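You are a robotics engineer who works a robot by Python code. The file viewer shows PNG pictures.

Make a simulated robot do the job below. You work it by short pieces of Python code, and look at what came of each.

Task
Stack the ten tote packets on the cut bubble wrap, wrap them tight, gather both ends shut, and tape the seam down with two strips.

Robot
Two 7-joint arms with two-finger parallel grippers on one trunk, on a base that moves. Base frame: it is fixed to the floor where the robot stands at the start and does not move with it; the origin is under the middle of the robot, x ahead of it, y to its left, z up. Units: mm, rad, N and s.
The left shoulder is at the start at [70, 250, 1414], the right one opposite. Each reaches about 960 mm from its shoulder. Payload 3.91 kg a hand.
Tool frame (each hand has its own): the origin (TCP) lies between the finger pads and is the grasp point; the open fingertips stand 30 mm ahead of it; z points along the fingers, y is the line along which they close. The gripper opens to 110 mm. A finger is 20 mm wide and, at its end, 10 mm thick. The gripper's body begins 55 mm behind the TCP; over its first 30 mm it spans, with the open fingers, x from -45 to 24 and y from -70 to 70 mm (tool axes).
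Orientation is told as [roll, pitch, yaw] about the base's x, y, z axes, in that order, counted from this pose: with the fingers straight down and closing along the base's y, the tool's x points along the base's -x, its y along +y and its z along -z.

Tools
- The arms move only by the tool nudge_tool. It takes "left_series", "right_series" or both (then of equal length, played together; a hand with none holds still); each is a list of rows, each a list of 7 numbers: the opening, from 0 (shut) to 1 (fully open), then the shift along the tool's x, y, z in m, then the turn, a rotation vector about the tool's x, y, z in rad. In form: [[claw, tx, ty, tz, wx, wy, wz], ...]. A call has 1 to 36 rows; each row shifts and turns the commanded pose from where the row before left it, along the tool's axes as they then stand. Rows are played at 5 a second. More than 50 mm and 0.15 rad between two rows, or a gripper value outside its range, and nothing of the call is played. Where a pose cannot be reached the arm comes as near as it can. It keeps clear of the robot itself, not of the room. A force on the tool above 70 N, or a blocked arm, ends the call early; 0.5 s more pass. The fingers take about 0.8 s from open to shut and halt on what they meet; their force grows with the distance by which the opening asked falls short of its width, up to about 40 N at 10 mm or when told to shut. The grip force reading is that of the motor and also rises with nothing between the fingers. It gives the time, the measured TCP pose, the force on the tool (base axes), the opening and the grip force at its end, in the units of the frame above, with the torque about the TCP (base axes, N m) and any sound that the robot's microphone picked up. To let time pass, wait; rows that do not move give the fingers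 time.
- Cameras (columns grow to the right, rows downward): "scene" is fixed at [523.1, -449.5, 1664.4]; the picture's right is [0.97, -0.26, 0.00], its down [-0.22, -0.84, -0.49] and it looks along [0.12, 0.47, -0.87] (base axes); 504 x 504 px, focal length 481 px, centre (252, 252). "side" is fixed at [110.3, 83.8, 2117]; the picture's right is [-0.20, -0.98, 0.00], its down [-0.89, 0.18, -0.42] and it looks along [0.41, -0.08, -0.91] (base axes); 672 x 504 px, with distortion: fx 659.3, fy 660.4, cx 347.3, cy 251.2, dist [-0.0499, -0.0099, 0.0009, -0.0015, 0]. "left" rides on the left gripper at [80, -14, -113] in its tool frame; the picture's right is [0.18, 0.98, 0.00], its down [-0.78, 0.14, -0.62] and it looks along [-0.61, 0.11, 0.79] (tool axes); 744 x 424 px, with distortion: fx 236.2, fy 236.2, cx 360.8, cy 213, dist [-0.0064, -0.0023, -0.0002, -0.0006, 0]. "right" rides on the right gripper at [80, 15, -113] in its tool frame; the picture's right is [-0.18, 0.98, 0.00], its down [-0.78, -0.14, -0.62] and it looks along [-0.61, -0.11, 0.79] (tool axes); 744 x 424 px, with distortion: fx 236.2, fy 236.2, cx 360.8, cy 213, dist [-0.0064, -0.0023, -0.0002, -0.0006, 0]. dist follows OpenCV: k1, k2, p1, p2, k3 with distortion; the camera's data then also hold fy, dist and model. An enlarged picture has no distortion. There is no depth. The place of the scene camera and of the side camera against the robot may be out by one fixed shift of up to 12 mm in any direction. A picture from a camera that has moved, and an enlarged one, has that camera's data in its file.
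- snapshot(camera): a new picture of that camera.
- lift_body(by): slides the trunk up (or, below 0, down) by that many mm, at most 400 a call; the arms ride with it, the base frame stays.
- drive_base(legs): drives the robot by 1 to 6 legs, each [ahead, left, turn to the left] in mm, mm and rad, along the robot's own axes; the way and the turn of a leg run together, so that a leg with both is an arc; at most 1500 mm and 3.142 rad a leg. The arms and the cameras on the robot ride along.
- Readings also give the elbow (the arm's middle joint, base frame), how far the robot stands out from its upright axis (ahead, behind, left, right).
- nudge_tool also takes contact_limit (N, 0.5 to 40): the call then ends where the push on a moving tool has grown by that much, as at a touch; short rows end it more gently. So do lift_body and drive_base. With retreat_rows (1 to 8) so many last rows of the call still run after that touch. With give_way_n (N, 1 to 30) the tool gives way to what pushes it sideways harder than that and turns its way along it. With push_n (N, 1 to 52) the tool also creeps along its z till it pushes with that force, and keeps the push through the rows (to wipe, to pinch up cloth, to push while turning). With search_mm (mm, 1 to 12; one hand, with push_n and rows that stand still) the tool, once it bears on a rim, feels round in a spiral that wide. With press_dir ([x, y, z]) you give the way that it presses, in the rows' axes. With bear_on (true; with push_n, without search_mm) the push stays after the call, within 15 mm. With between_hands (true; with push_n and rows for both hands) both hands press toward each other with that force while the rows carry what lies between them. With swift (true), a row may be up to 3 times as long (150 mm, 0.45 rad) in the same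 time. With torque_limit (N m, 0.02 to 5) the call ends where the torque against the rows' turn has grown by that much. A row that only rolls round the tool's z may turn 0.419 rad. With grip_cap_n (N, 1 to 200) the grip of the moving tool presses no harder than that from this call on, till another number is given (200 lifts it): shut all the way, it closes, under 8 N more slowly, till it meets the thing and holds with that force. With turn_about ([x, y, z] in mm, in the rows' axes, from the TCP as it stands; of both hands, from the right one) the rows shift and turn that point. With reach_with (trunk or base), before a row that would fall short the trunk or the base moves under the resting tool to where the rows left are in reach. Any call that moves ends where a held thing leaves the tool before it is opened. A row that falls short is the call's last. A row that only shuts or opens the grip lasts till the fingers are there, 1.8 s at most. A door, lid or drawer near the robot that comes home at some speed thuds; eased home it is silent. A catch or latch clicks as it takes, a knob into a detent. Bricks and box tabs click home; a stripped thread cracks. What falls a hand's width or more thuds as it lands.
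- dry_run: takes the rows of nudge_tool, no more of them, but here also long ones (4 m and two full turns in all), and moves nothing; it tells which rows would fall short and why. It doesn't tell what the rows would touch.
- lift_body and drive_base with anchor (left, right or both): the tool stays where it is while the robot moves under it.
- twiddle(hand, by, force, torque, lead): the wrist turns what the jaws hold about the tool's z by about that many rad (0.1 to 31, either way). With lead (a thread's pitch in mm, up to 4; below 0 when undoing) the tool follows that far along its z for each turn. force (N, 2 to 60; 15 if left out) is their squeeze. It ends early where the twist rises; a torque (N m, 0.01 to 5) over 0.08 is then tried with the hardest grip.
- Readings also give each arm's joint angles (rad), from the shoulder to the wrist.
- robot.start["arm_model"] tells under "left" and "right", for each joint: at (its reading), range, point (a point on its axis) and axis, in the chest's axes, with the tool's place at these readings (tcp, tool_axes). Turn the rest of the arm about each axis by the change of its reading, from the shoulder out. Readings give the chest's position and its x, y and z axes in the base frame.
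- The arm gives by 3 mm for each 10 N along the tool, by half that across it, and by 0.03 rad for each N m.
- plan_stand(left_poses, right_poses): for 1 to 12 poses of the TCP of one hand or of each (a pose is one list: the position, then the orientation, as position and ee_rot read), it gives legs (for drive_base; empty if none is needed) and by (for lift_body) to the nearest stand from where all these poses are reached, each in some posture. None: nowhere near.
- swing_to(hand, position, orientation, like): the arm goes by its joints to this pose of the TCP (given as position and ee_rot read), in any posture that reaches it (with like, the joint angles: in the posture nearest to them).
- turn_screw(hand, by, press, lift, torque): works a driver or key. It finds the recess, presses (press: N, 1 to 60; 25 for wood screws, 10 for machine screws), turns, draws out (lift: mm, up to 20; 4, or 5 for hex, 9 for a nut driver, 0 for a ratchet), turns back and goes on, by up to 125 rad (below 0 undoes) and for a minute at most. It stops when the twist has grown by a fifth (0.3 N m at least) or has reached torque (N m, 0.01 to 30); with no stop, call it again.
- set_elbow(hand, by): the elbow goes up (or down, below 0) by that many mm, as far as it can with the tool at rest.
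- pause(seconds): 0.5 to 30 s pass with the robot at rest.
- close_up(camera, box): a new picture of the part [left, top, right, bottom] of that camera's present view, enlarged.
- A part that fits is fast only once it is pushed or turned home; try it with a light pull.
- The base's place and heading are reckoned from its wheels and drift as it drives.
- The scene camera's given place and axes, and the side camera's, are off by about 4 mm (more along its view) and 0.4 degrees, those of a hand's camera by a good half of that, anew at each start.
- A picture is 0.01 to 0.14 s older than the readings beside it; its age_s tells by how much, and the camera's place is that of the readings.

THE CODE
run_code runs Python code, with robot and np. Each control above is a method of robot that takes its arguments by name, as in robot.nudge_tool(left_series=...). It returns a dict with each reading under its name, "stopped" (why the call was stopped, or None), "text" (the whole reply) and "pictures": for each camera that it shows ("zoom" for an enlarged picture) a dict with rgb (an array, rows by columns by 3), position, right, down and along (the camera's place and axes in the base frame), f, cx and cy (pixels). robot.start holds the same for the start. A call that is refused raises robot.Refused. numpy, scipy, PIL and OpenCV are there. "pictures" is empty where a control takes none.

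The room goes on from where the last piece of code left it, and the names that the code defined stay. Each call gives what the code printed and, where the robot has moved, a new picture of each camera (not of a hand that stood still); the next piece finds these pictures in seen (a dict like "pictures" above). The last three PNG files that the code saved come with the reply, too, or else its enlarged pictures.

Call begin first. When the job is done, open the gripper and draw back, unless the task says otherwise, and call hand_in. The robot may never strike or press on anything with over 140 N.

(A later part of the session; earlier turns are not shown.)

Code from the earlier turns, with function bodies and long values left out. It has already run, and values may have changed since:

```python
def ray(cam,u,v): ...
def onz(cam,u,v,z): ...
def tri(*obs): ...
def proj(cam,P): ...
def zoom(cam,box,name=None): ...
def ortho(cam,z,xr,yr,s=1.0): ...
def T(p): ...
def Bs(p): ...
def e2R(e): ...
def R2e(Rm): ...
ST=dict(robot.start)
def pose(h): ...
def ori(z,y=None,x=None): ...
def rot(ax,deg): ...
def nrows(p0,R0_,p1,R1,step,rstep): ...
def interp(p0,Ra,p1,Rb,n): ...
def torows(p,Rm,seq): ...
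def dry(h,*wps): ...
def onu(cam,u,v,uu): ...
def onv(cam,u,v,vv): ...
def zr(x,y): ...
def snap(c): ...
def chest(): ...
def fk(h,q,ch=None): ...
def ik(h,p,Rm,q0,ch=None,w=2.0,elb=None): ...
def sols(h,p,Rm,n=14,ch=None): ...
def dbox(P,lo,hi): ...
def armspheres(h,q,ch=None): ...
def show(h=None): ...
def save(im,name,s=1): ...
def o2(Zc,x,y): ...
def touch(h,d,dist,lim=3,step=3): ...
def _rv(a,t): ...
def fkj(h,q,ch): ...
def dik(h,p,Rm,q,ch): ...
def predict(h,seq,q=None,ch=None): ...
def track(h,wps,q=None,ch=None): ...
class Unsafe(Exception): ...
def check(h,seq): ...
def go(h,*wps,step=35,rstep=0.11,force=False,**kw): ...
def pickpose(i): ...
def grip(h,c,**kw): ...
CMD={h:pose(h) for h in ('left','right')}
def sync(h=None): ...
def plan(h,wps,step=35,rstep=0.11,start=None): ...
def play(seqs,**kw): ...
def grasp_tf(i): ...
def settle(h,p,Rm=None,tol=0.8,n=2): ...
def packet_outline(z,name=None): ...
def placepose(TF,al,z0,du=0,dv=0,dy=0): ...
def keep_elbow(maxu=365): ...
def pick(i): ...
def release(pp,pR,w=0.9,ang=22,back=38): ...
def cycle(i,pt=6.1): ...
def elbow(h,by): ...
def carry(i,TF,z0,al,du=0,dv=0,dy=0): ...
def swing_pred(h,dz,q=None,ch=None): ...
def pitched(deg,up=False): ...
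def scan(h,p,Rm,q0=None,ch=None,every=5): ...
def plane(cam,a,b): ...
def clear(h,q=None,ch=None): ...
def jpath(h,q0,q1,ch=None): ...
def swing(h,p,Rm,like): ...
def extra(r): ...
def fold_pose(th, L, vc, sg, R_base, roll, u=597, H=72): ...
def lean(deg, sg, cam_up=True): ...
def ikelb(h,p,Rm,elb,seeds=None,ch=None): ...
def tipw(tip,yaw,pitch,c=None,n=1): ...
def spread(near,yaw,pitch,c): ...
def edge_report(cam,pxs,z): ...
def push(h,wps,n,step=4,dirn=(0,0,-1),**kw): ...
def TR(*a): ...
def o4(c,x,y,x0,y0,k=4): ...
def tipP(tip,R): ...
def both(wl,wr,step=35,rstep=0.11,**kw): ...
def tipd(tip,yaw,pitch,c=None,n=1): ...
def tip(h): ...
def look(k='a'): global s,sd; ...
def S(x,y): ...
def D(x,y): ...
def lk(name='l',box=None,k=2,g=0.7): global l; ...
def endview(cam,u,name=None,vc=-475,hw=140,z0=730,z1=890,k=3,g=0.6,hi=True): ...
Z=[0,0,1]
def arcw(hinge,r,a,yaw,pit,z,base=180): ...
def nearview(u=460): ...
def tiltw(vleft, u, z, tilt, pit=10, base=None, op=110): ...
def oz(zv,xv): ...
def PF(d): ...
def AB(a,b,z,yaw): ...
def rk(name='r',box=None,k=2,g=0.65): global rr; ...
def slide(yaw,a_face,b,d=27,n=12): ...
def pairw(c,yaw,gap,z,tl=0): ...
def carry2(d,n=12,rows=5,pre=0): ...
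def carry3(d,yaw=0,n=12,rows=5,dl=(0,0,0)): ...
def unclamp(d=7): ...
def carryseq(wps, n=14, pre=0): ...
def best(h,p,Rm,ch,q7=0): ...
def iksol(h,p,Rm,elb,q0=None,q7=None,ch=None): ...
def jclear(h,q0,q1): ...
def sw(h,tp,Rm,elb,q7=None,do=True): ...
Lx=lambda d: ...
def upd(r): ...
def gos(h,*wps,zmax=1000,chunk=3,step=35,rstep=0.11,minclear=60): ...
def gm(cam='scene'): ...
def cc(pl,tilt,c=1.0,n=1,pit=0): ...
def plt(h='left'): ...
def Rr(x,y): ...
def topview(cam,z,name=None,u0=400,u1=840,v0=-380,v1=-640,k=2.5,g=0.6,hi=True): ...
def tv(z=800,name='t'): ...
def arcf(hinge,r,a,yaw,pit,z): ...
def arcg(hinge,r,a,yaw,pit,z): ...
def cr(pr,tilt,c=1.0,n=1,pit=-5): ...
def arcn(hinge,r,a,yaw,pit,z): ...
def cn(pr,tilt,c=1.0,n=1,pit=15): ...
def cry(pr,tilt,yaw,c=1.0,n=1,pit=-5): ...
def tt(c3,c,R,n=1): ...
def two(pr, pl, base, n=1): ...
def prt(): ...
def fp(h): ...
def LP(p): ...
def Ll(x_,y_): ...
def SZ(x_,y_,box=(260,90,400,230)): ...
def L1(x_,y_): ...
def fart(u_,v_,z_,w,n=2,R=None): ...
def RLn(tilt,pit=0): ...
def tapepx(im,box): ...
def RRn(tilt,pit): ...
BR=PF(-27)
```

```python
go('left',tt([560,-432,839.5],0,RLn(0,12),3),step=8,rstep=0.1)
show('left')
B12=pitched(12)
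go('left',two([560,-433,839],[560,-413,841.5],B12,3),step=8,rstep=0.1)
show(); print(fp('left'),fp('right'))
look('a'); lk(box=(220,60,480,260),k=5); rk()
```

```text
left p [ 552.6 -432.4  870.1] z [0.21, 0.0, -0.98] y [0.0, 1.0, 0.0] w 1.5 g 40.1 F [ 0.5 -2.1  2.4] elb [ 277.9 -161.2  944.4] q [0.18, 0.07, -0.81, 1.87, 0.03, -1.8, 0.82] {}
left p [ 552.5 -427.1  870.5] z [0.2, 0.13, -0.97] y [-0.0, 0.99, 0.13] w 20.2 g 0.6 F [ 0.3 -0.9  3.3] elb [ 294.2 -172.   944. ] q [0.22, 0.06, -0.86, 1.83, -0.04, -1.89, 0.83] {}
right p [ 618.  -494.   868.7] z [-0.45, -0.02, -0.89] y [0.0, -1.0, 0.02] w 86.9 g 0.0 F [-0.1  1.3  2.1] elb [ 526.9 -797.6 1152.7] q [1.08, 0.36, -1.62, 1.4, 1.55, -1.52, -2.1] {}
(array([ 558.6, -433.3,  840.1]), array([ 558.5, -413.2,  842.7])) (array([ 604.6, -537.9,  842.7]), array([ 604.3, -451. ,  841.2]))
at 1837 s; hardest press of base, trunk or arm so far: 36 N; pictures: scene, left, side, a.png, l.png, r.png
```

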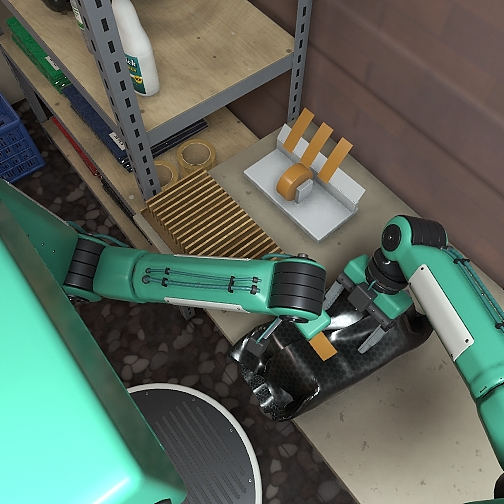

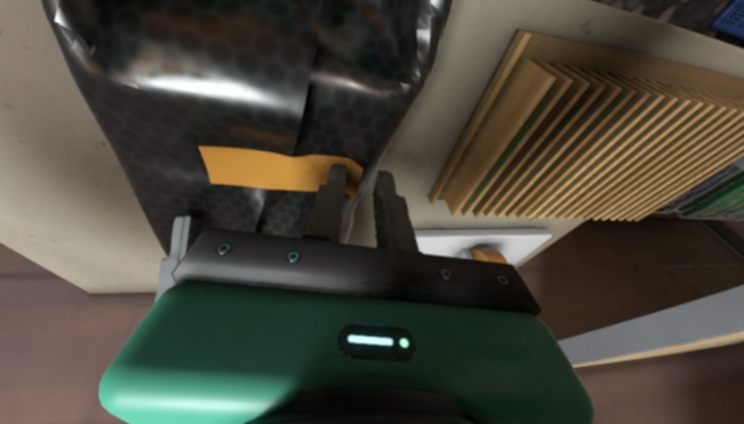

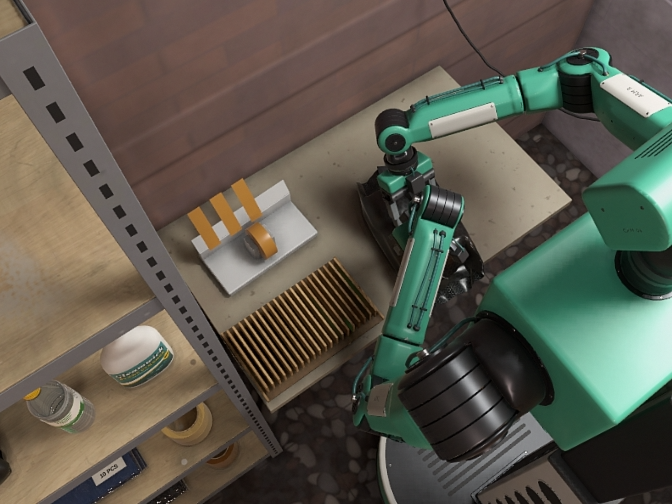

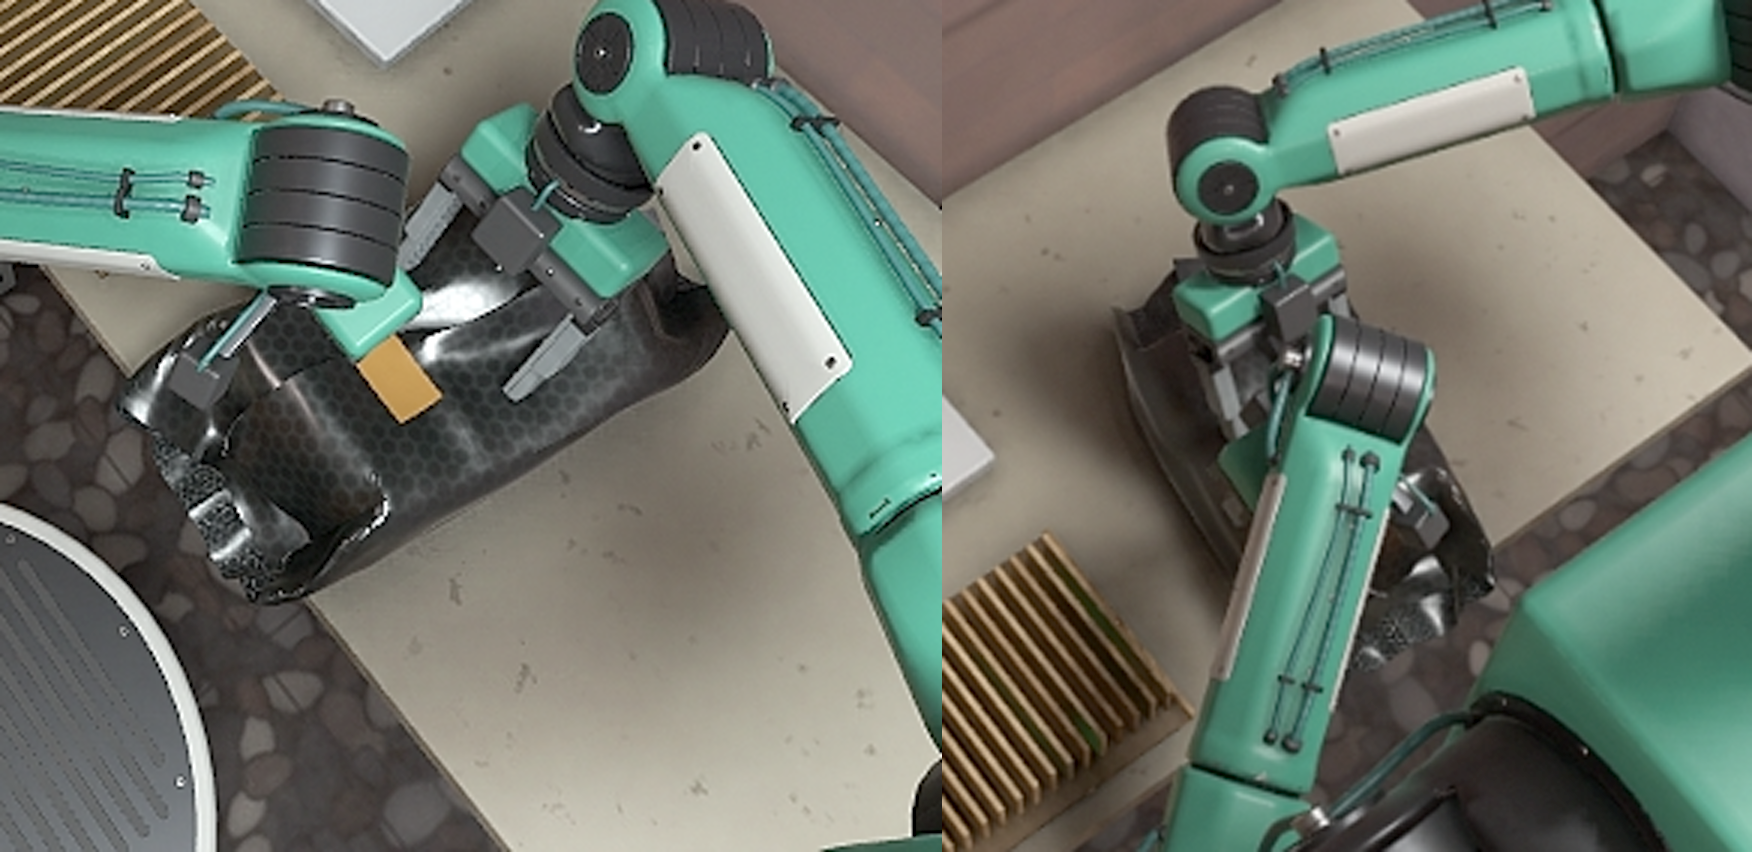

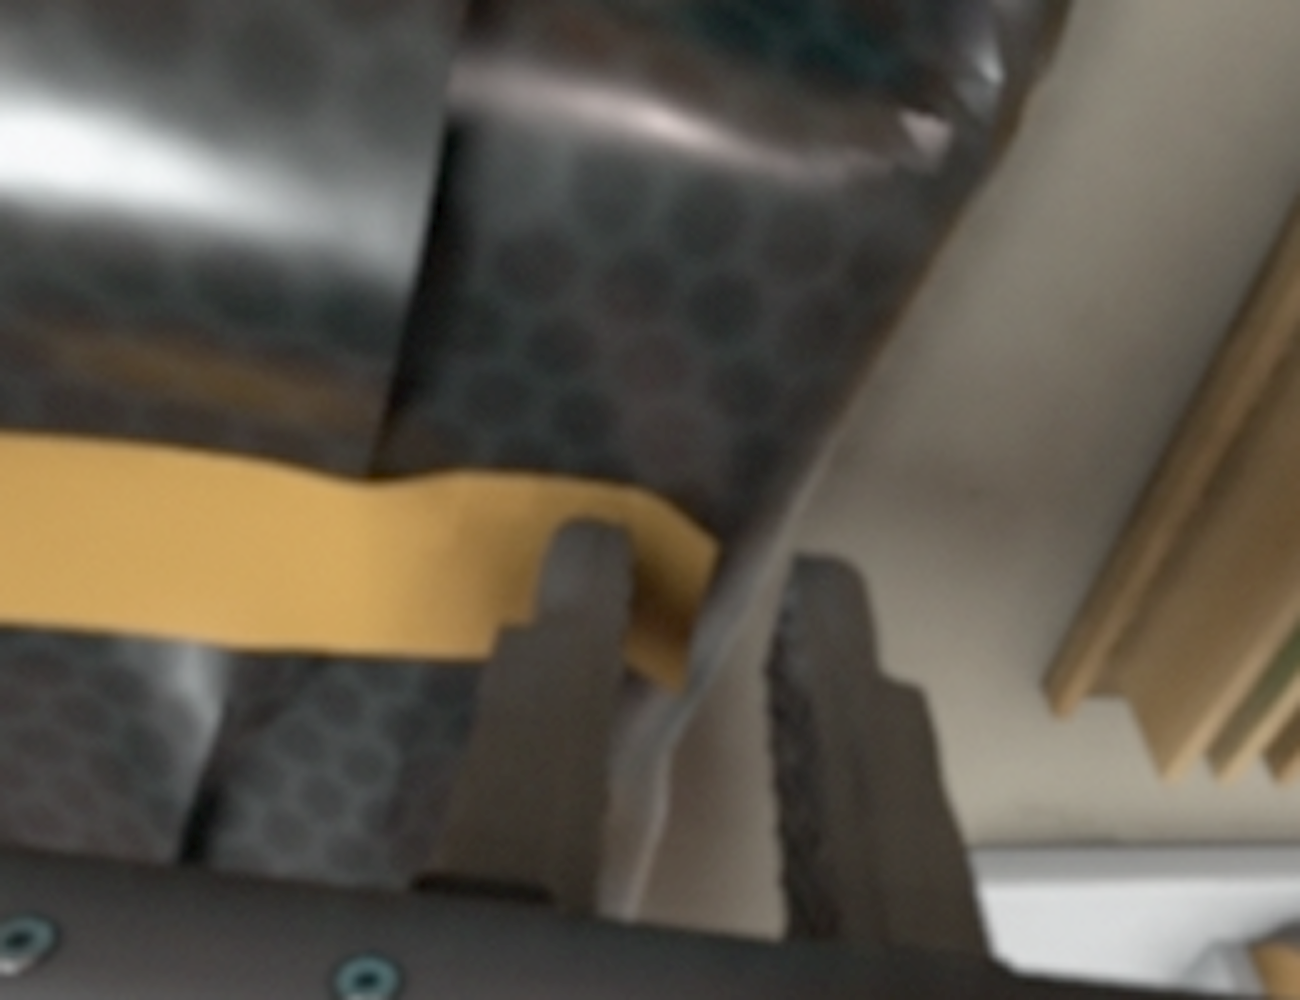

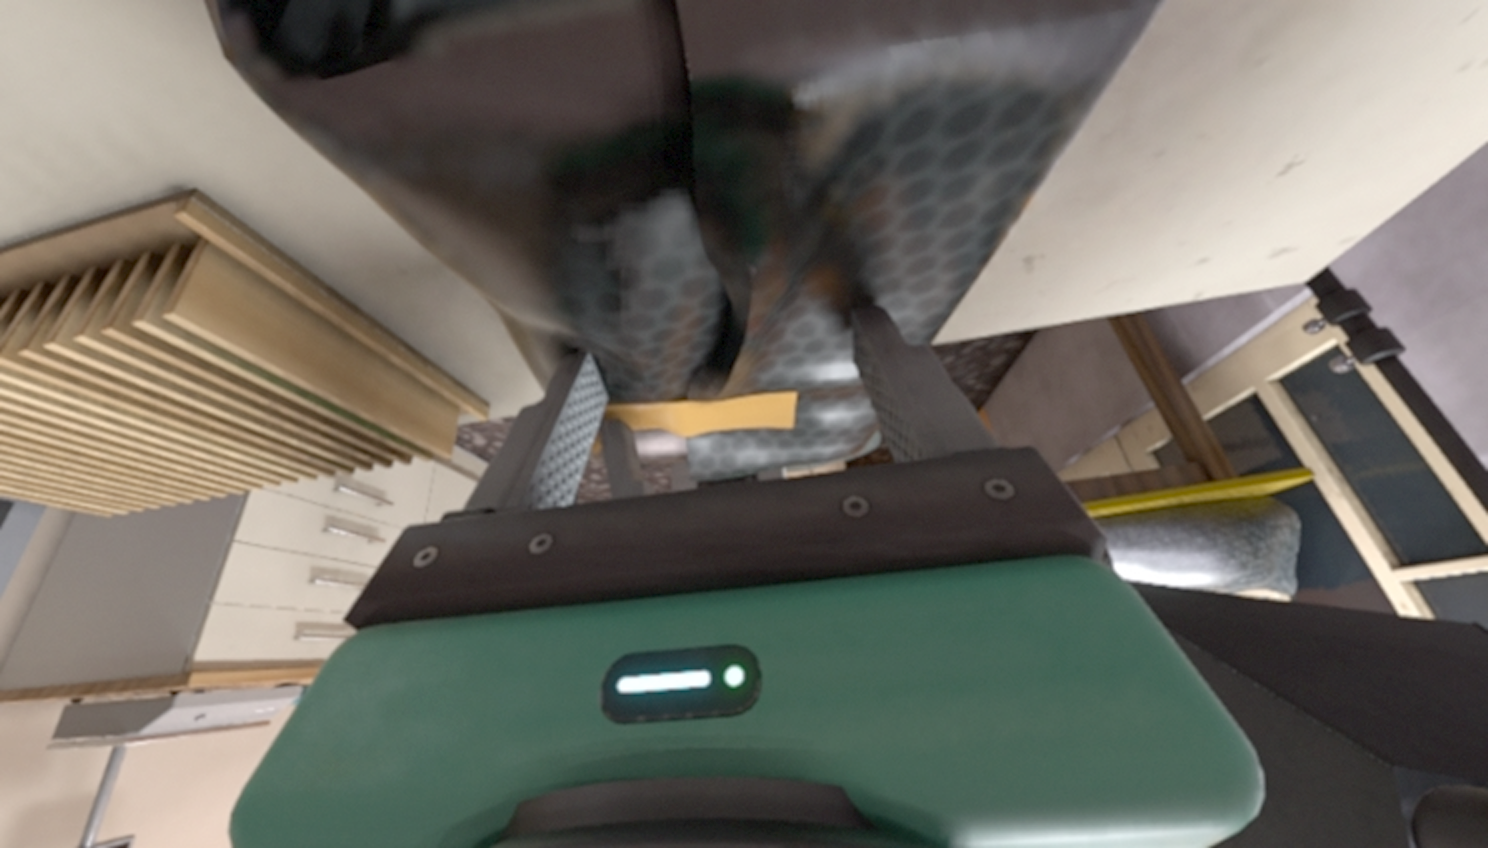

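```python
B8=pitched(8)
def rf(u,v,z,n=1,B=None,w=20,dz=3):
    # right finger of the left hand, centre of its tip at v
    return two([u,v+5,z],[u,v+5+w,z+dz],B8 if B is None else B,n)
go('left',rf(562,-438,842.5,1),rf(564,-424,842,3),step=8)
def dab(h,wp,depth=14,lim=4,up=8):
    go(h,wp,step=20); p,Rm=CMD[h]
    r=go(h,(p-Z*depth,),step=3,contact_limit=lim); z=min(fp(h)[0][2],fp(h)[1][2]); F=T(ST[h+'_force'])
    q=pose(h)[0]; go(h,(q+Z*up,),step=20)
    print('dab',np.round(fp(h)[0][:2]),'z',z,'F',F,bool(r['stopped']))
dab('left',rf(564,-424,843),depth=8)
dab('left',rf(565,-446,848))
dab('left',rf(564,-457,849))
show()
look('a'); lk(box=(180,60,480,260),k=4)
```

```text
Traceback (most recent call last):
  File "code364", line 11, in <module>
    dab('left',rf(564,-424,843),depth=8)
    ~~~^^^^^^^^^^^^^^^^^^^^^^^^^^^^^^^^^
  File "code364", line 8, in dab
    r=go(h,(p-Z*depth,),step=3,contact_limit=lim); z=min(fp(h)[0][2],fp(h)[1][2]); F=T(ST[h+'_force'])
            ~^~~~~~~~
ValueError: operands could not be broadcast together with shapes (3,) (24,)
at 1839 s; hardest press of base, trunk or arm so far: 36 N; pictures: scene, left, side
```

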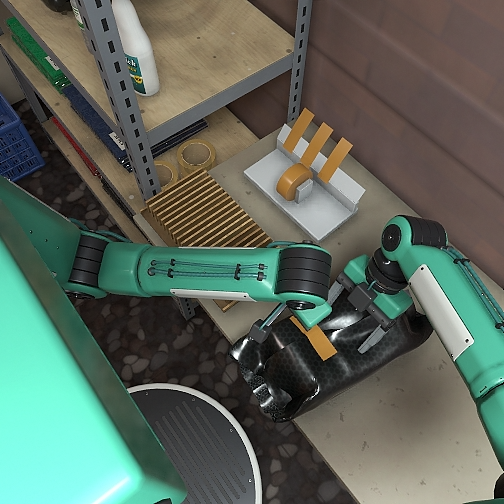

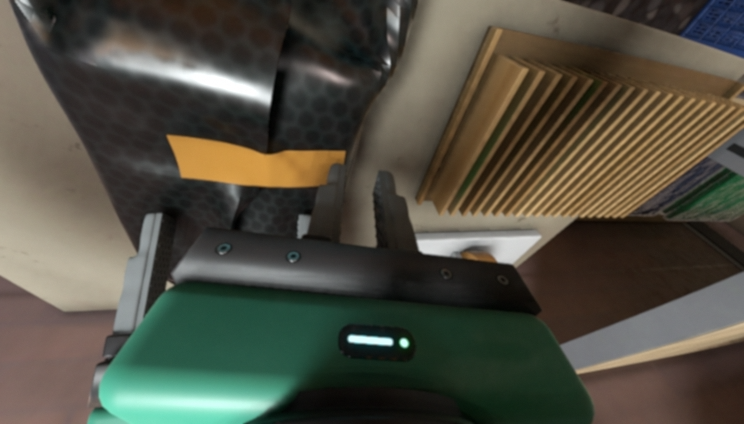

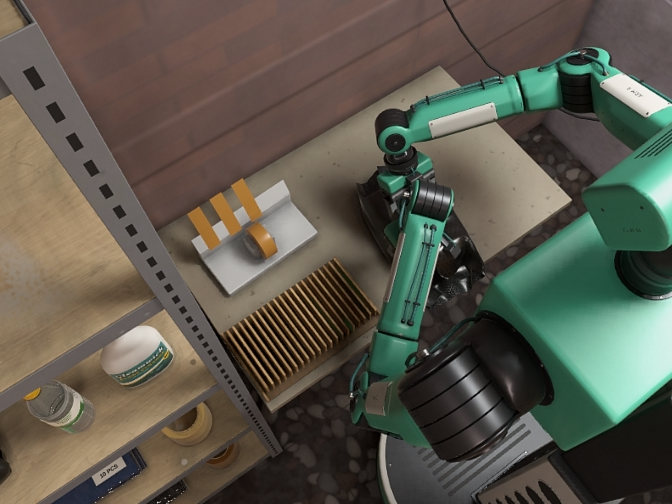

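```python
EZ=np.array([0,0,1.])
def dab(h,wp,depth=14,lim=4,up=8):
    go(h,wp,step=20); p,Rm=CMD[h]
    r=go(h,(p-EZ*depth,),step=3,contact_limit=lim); z=min(fp(h)[0][2],fp(h)[1][2]); F=T(ST[h+'_force'])
    q=pose(h)[0]; go(h,(q+EZ*up,),step=20)
    print('dab',np.round(fp(h)[0][:2]),'z',z,'F',F,bool(r['stopped']))
dab('left',rf(564,-426,843),depth=8)
dab('left',rf(564,-446,848))
dab('left',rf(563,-456,849))
show()
look('a'); lk(box=(180,60,480,260),k=4)
```

```text
MSG ["stopped in row 3 (left hand): the force on the tool changed by as much as was asked; the commanded pose now lies on the row's line, as far along as the tool got"]
dab [ 563. -420.] z 838.1 F [-0.8 -0.7  2.3] True
MSG ["stopped in row 5 (left hand): the force on the tool changed by as much as was asked; the commanded pose now lies on the row's line, as far along as the tool got"]
dab [ 562. -440.] z 836.8 F [ 0.1 -0.7  3.1] True
MSG ["stopped in row 5 (left hand): the force on the tool changed by as much as was asked; the commanded pose now lies on the row's line, as far along as the tool got"]
dab [ 564. -449.] z 839.4 F [-0.1 -0.9  3. ] True
left p [ 559.9 -443.2  877.5] z [0.14, 0.15, -0.98] y [-0.0, 0.99, 0.15] w 20.2 g 0.0 F [ 0.2 -0.6  0. ] elb [ 308.  -195.5  950.5] q [0.25, -0.01, -0.84, 1.76, -0.03, -1.96, 0.81] {}
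right p [ 618.4 -493.4  870.5] z [-0.45, -0.01, -0.89] y [0.0, -1.0, 0.01] w 87.0 g 0.0 F [-0.3  0.1 -0.2] elb [ 529.5 -800.2 1153. ] q [1.08, 0.36, -1.61, 1.4, 1.55, -1.53, -2.1] {}
at 1848 s; hardest press of base, trunk or arm so far: 36 N; pictures: scene, left, side, a.png, l.png
```

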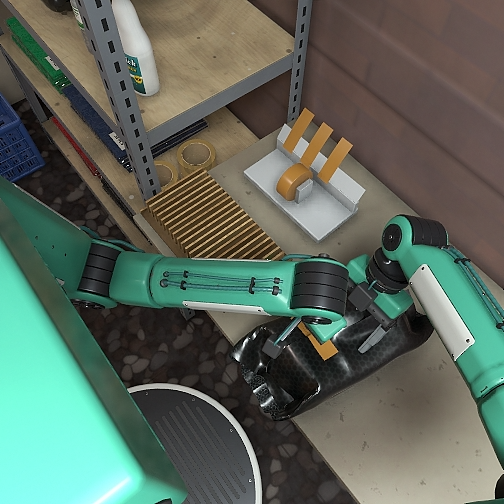

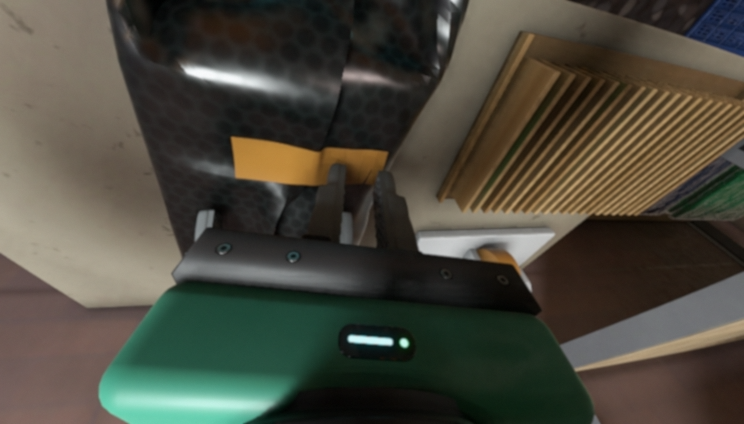

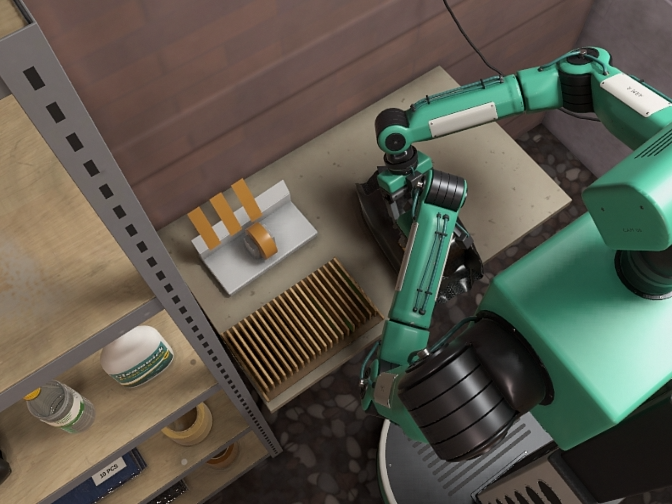

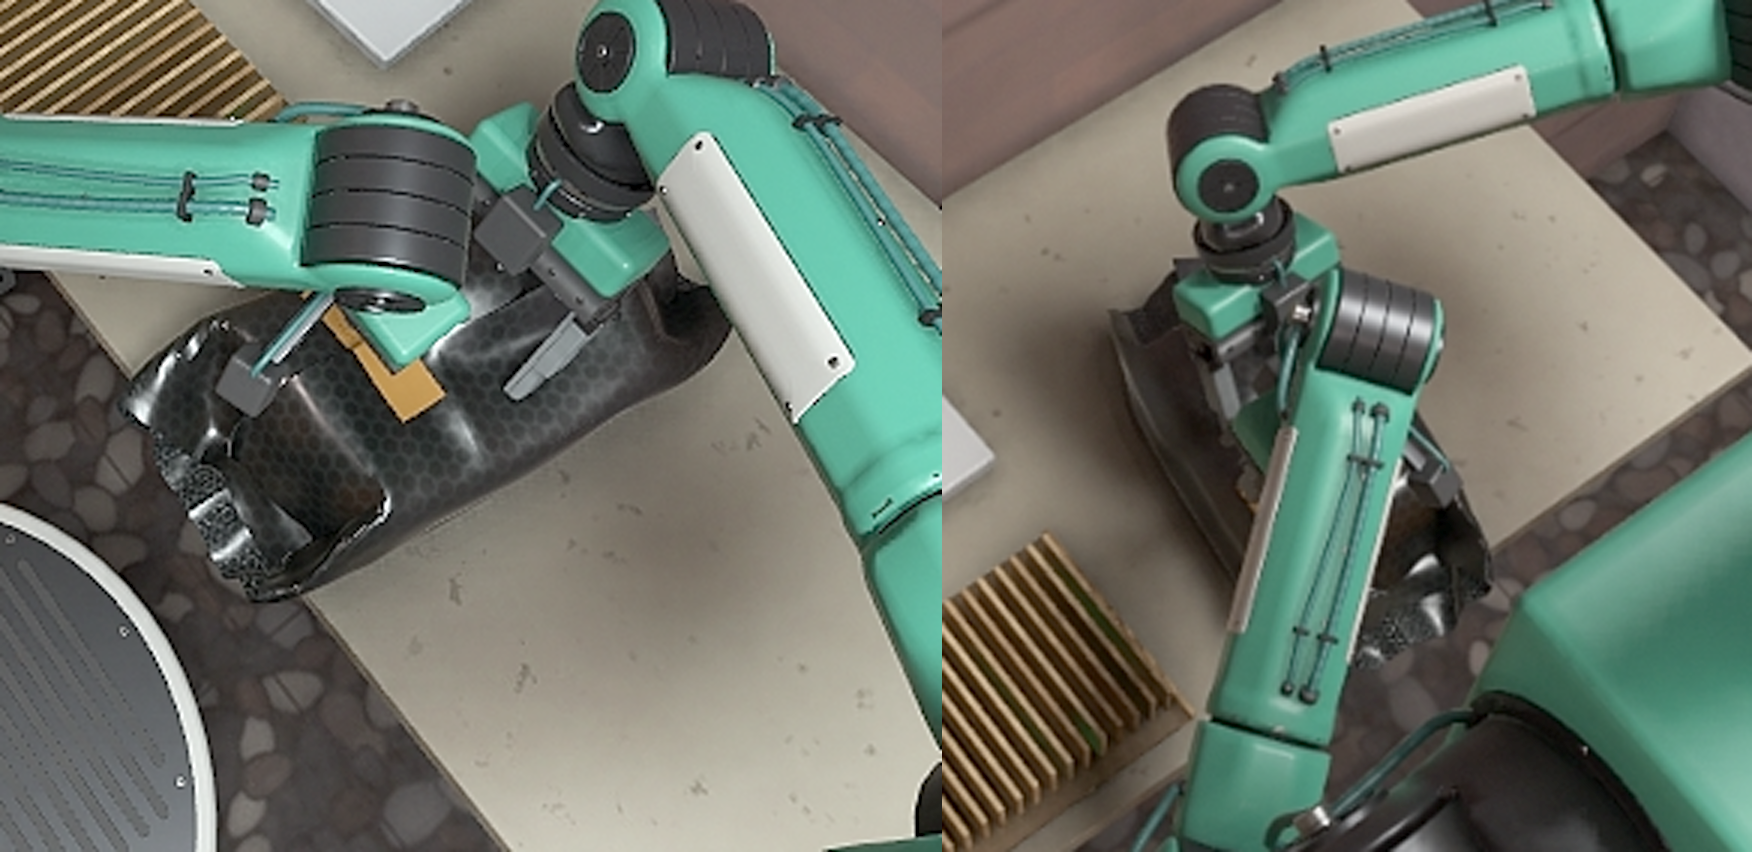

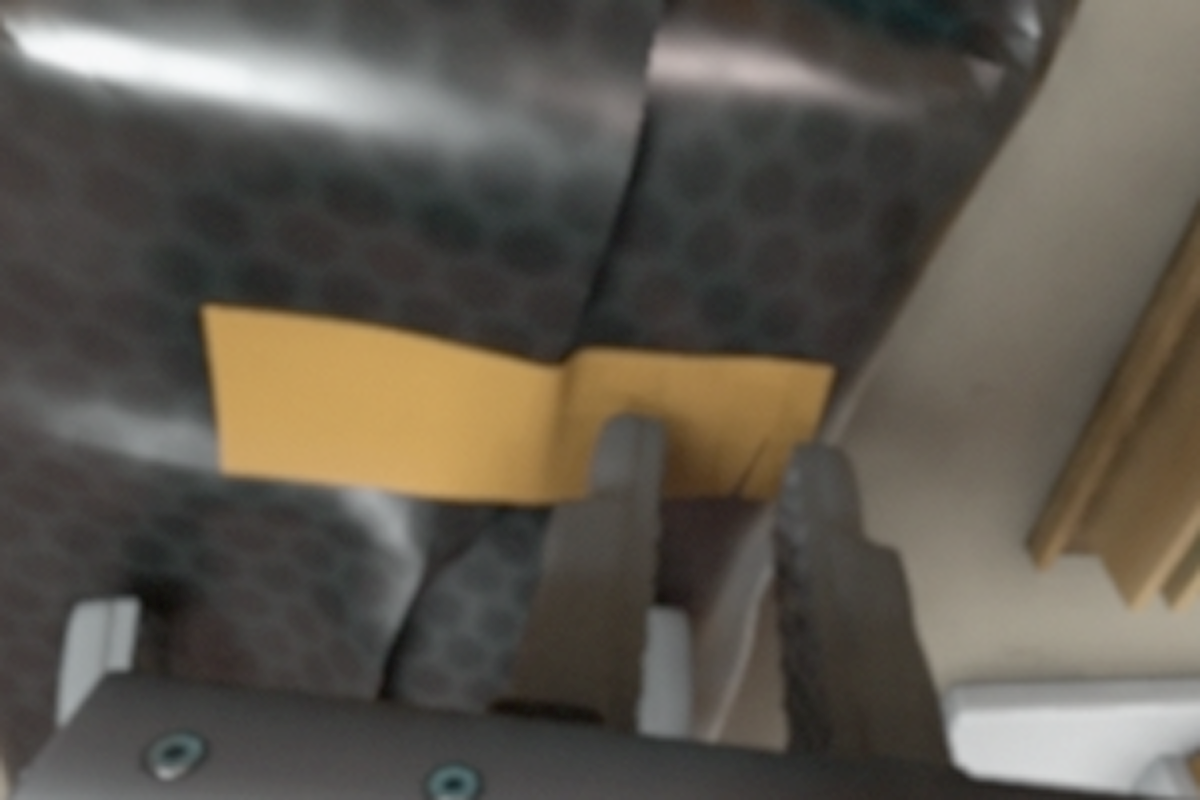

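```python
go('left',rf(562,-460,862,2,dz=1),step=20)
dab('left',rf(561,-480,858,dz=1),depth=24,up=10)
dab('left',rf(559,-494,853,dz=1),depth=18,up=10)
dab('left',rf(557,-508,853,dz=1),depth=18,up=10)
show()
look('a'); lk(box=(220,60,520,260),k=4)
```

```text
MSG ["stopped in row 8 (left hand): the force on the tool changed by as much as was asked; the commanded pose now lies on the row's line, as far along as the tool got"]
dab [ 561. -476.] z 842.1 F [0.5 0.4 2. ] True
MSG ["stopped in row 5 (left hand): the force on the tool changed by as much as was asked; the commanded pose now lies on the row's line, as far along as the tool got"]
dab [ 561. -490.] z 841.9 F [0.1 0.1 2.3] True
MSG ["stopped in row 6 (left hand): the force on the tool changed by as much as was asked; the commanded pose now lies on the row's line, as far along as the tool got"]
dab [ 555. -503.] z 841.7 F [ 0.2 -0.1  2.4] True
left p [ 550.6 -494.9  880.4] z [0.13, 0.05, -0.99] y [-0.0, 1.0, 0.05] w 20.2 g 0.1 F [0.4 0.  0.4] elb [ 298.  -233.   951.9] q [0.23, -0.11, -0.84, 1.72, -0.03, -1.9, 0.84] {}
right p [ 617.9 -494.3  871.6] z [-0.45, -0.01, -0.89] y [0.0, -1.0, 0.01] w 87.0 g 0.1 F [0.1 0.2 0.3] elb [ 526.6 -800.5 1154.2] q [1.08, 0.36, -1.61, 1.4, 1.55, -1.53, -2.1] {}
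at 1858 s; hardest press of base, trunk or arm so far: 36 N; pictures: scene, left, side, a.png, l.png
```

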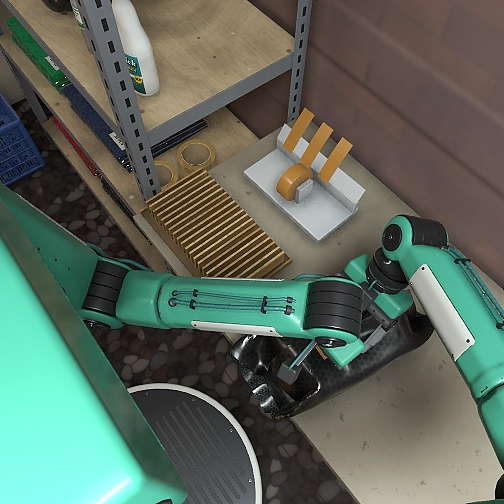

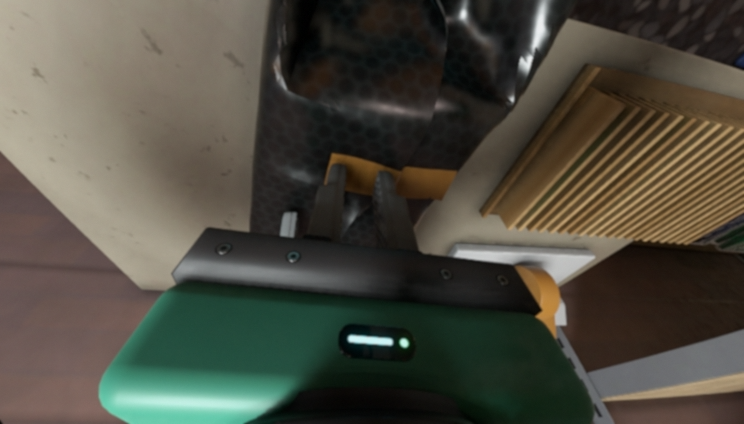

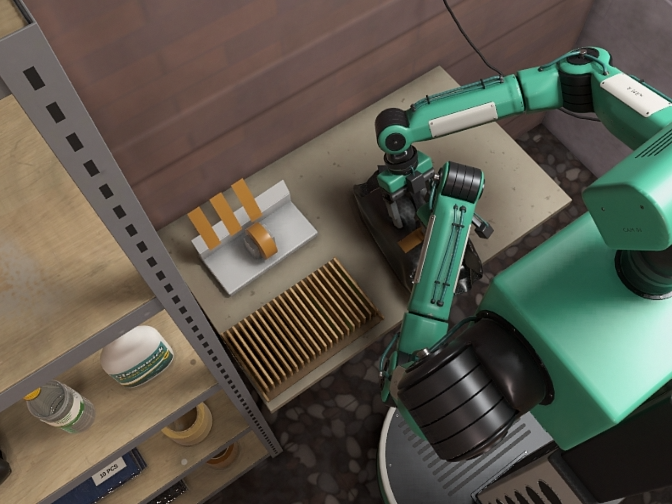

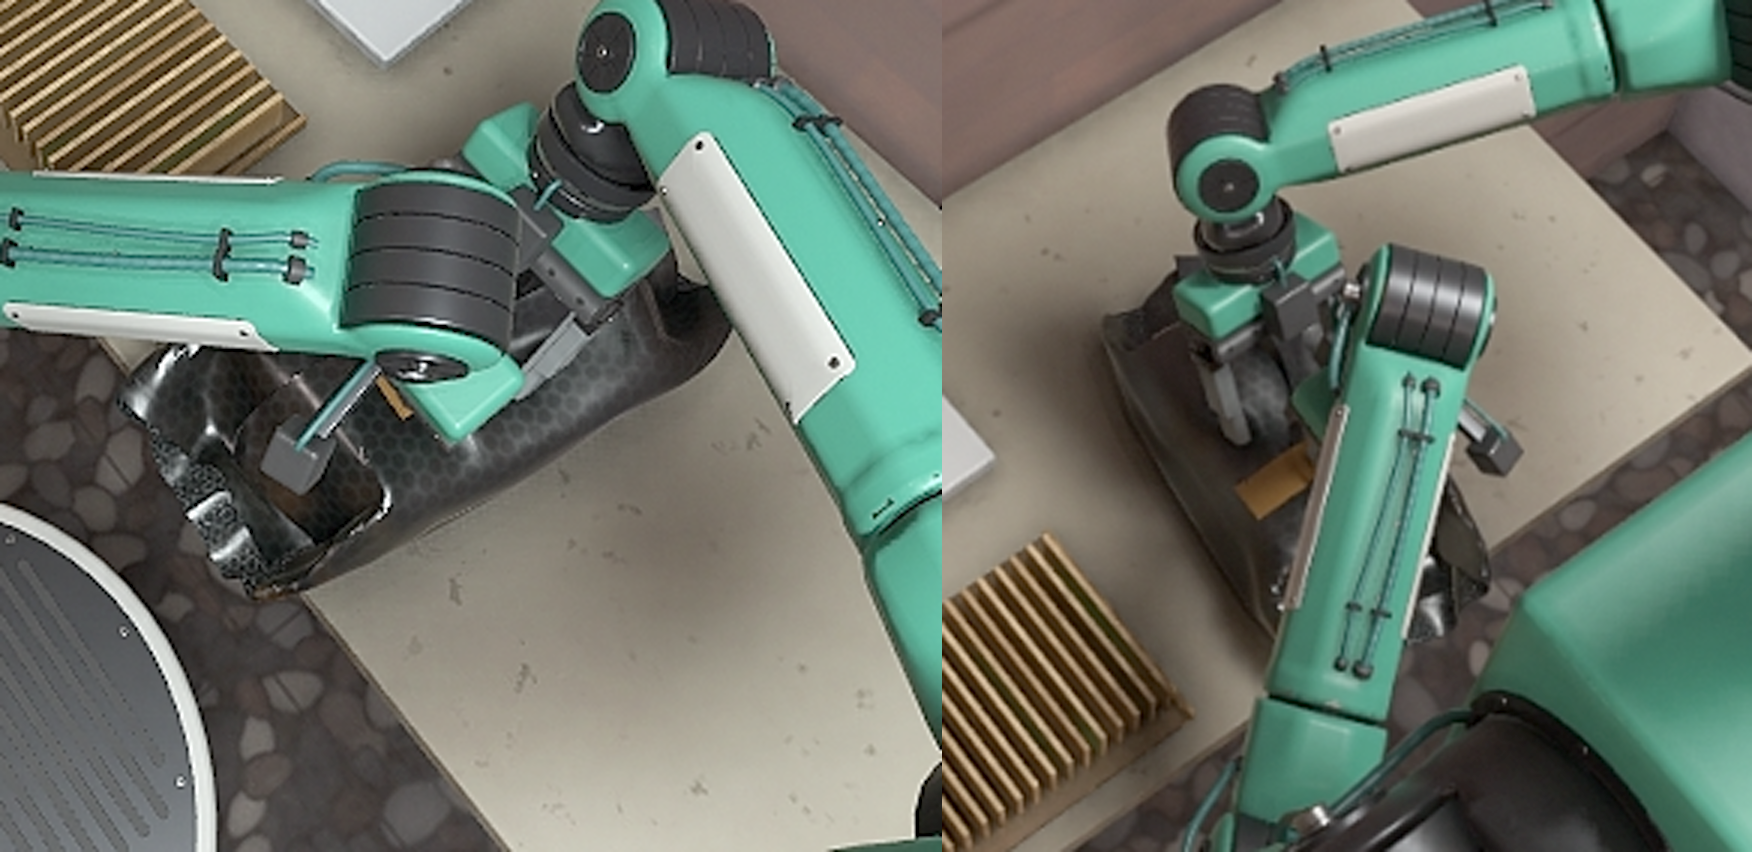

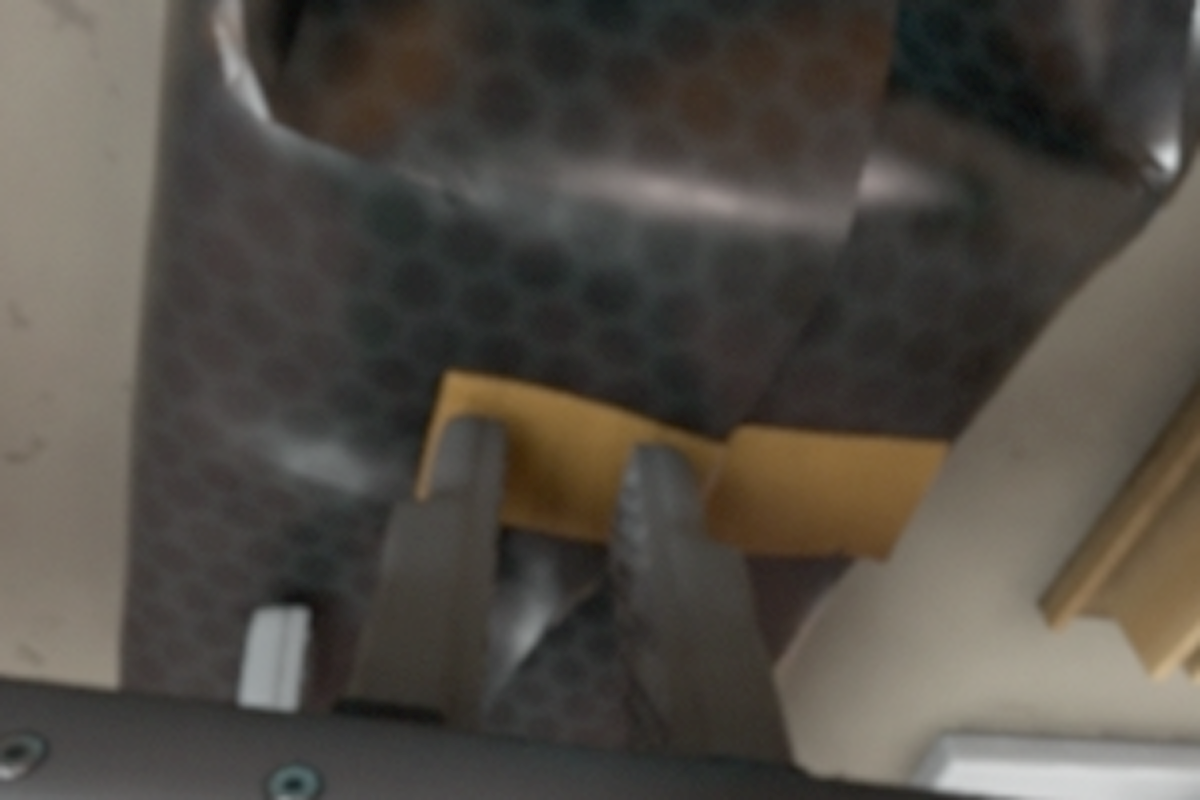

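```python
go('left',two([558,-490,862],[562,-440,858],B8,3),step=20)
go('left',two([558,-490,850],[562,-440,846],B8,1),step=20)
p,Rm=CMD['left']; go('left',(p-EZ*14,),step=3,contact_limit=3.5); print(fp('left'),T(ST['left_force']))
p,Rm=CMD['right']; go('right',(p+np.array([5,0,25]),None,None,3),(p+np.array([60,-10,80]),),step=25)
show()
look('a'); lk(box=(180,60,520,260),k=4); rk()
```

```text
MSG ["stopped in row 5 (left hand): the force on the tool changed by as much as was asked; the commanded pose now lies on the row's line, as far along as the tool got"]
(array([ 560.3, -490.6,  842. ]), array([ 560.1, -440.6,  838. ])) [ 0.6 -0.9  2.2]
left p [ 554.8 -462.4  869. ] z [0.14, -0.08, -0.99] y [-0.0, 1.0, -0.08] w 50.2 g 0.1 F [ 0.5 -0.3  3.1] elb [ 276.3 -198.2  945.1] q [0.17, -0.02, -0.75, 1.81, 0.06, -1.78, 0.78] {}
right p [ 679.  -502.8  949.5] z [-0.45, -0.01, -0.89] y [0.0, -1.0, 0.01] w 87.2 g 0.1 F [-0.4 -0.2  0.2] elb [ 550.4 -794.1 1194.6] q [1.19, 0.35, -1.53, 1.32, 1.62, -1.66, -2.16] {'wall': 112}
at 1864 s; hardest press of base, trunk or arm so far: 36 N; pictures: scene, right, left, side, a.png, l.png, r.png
```

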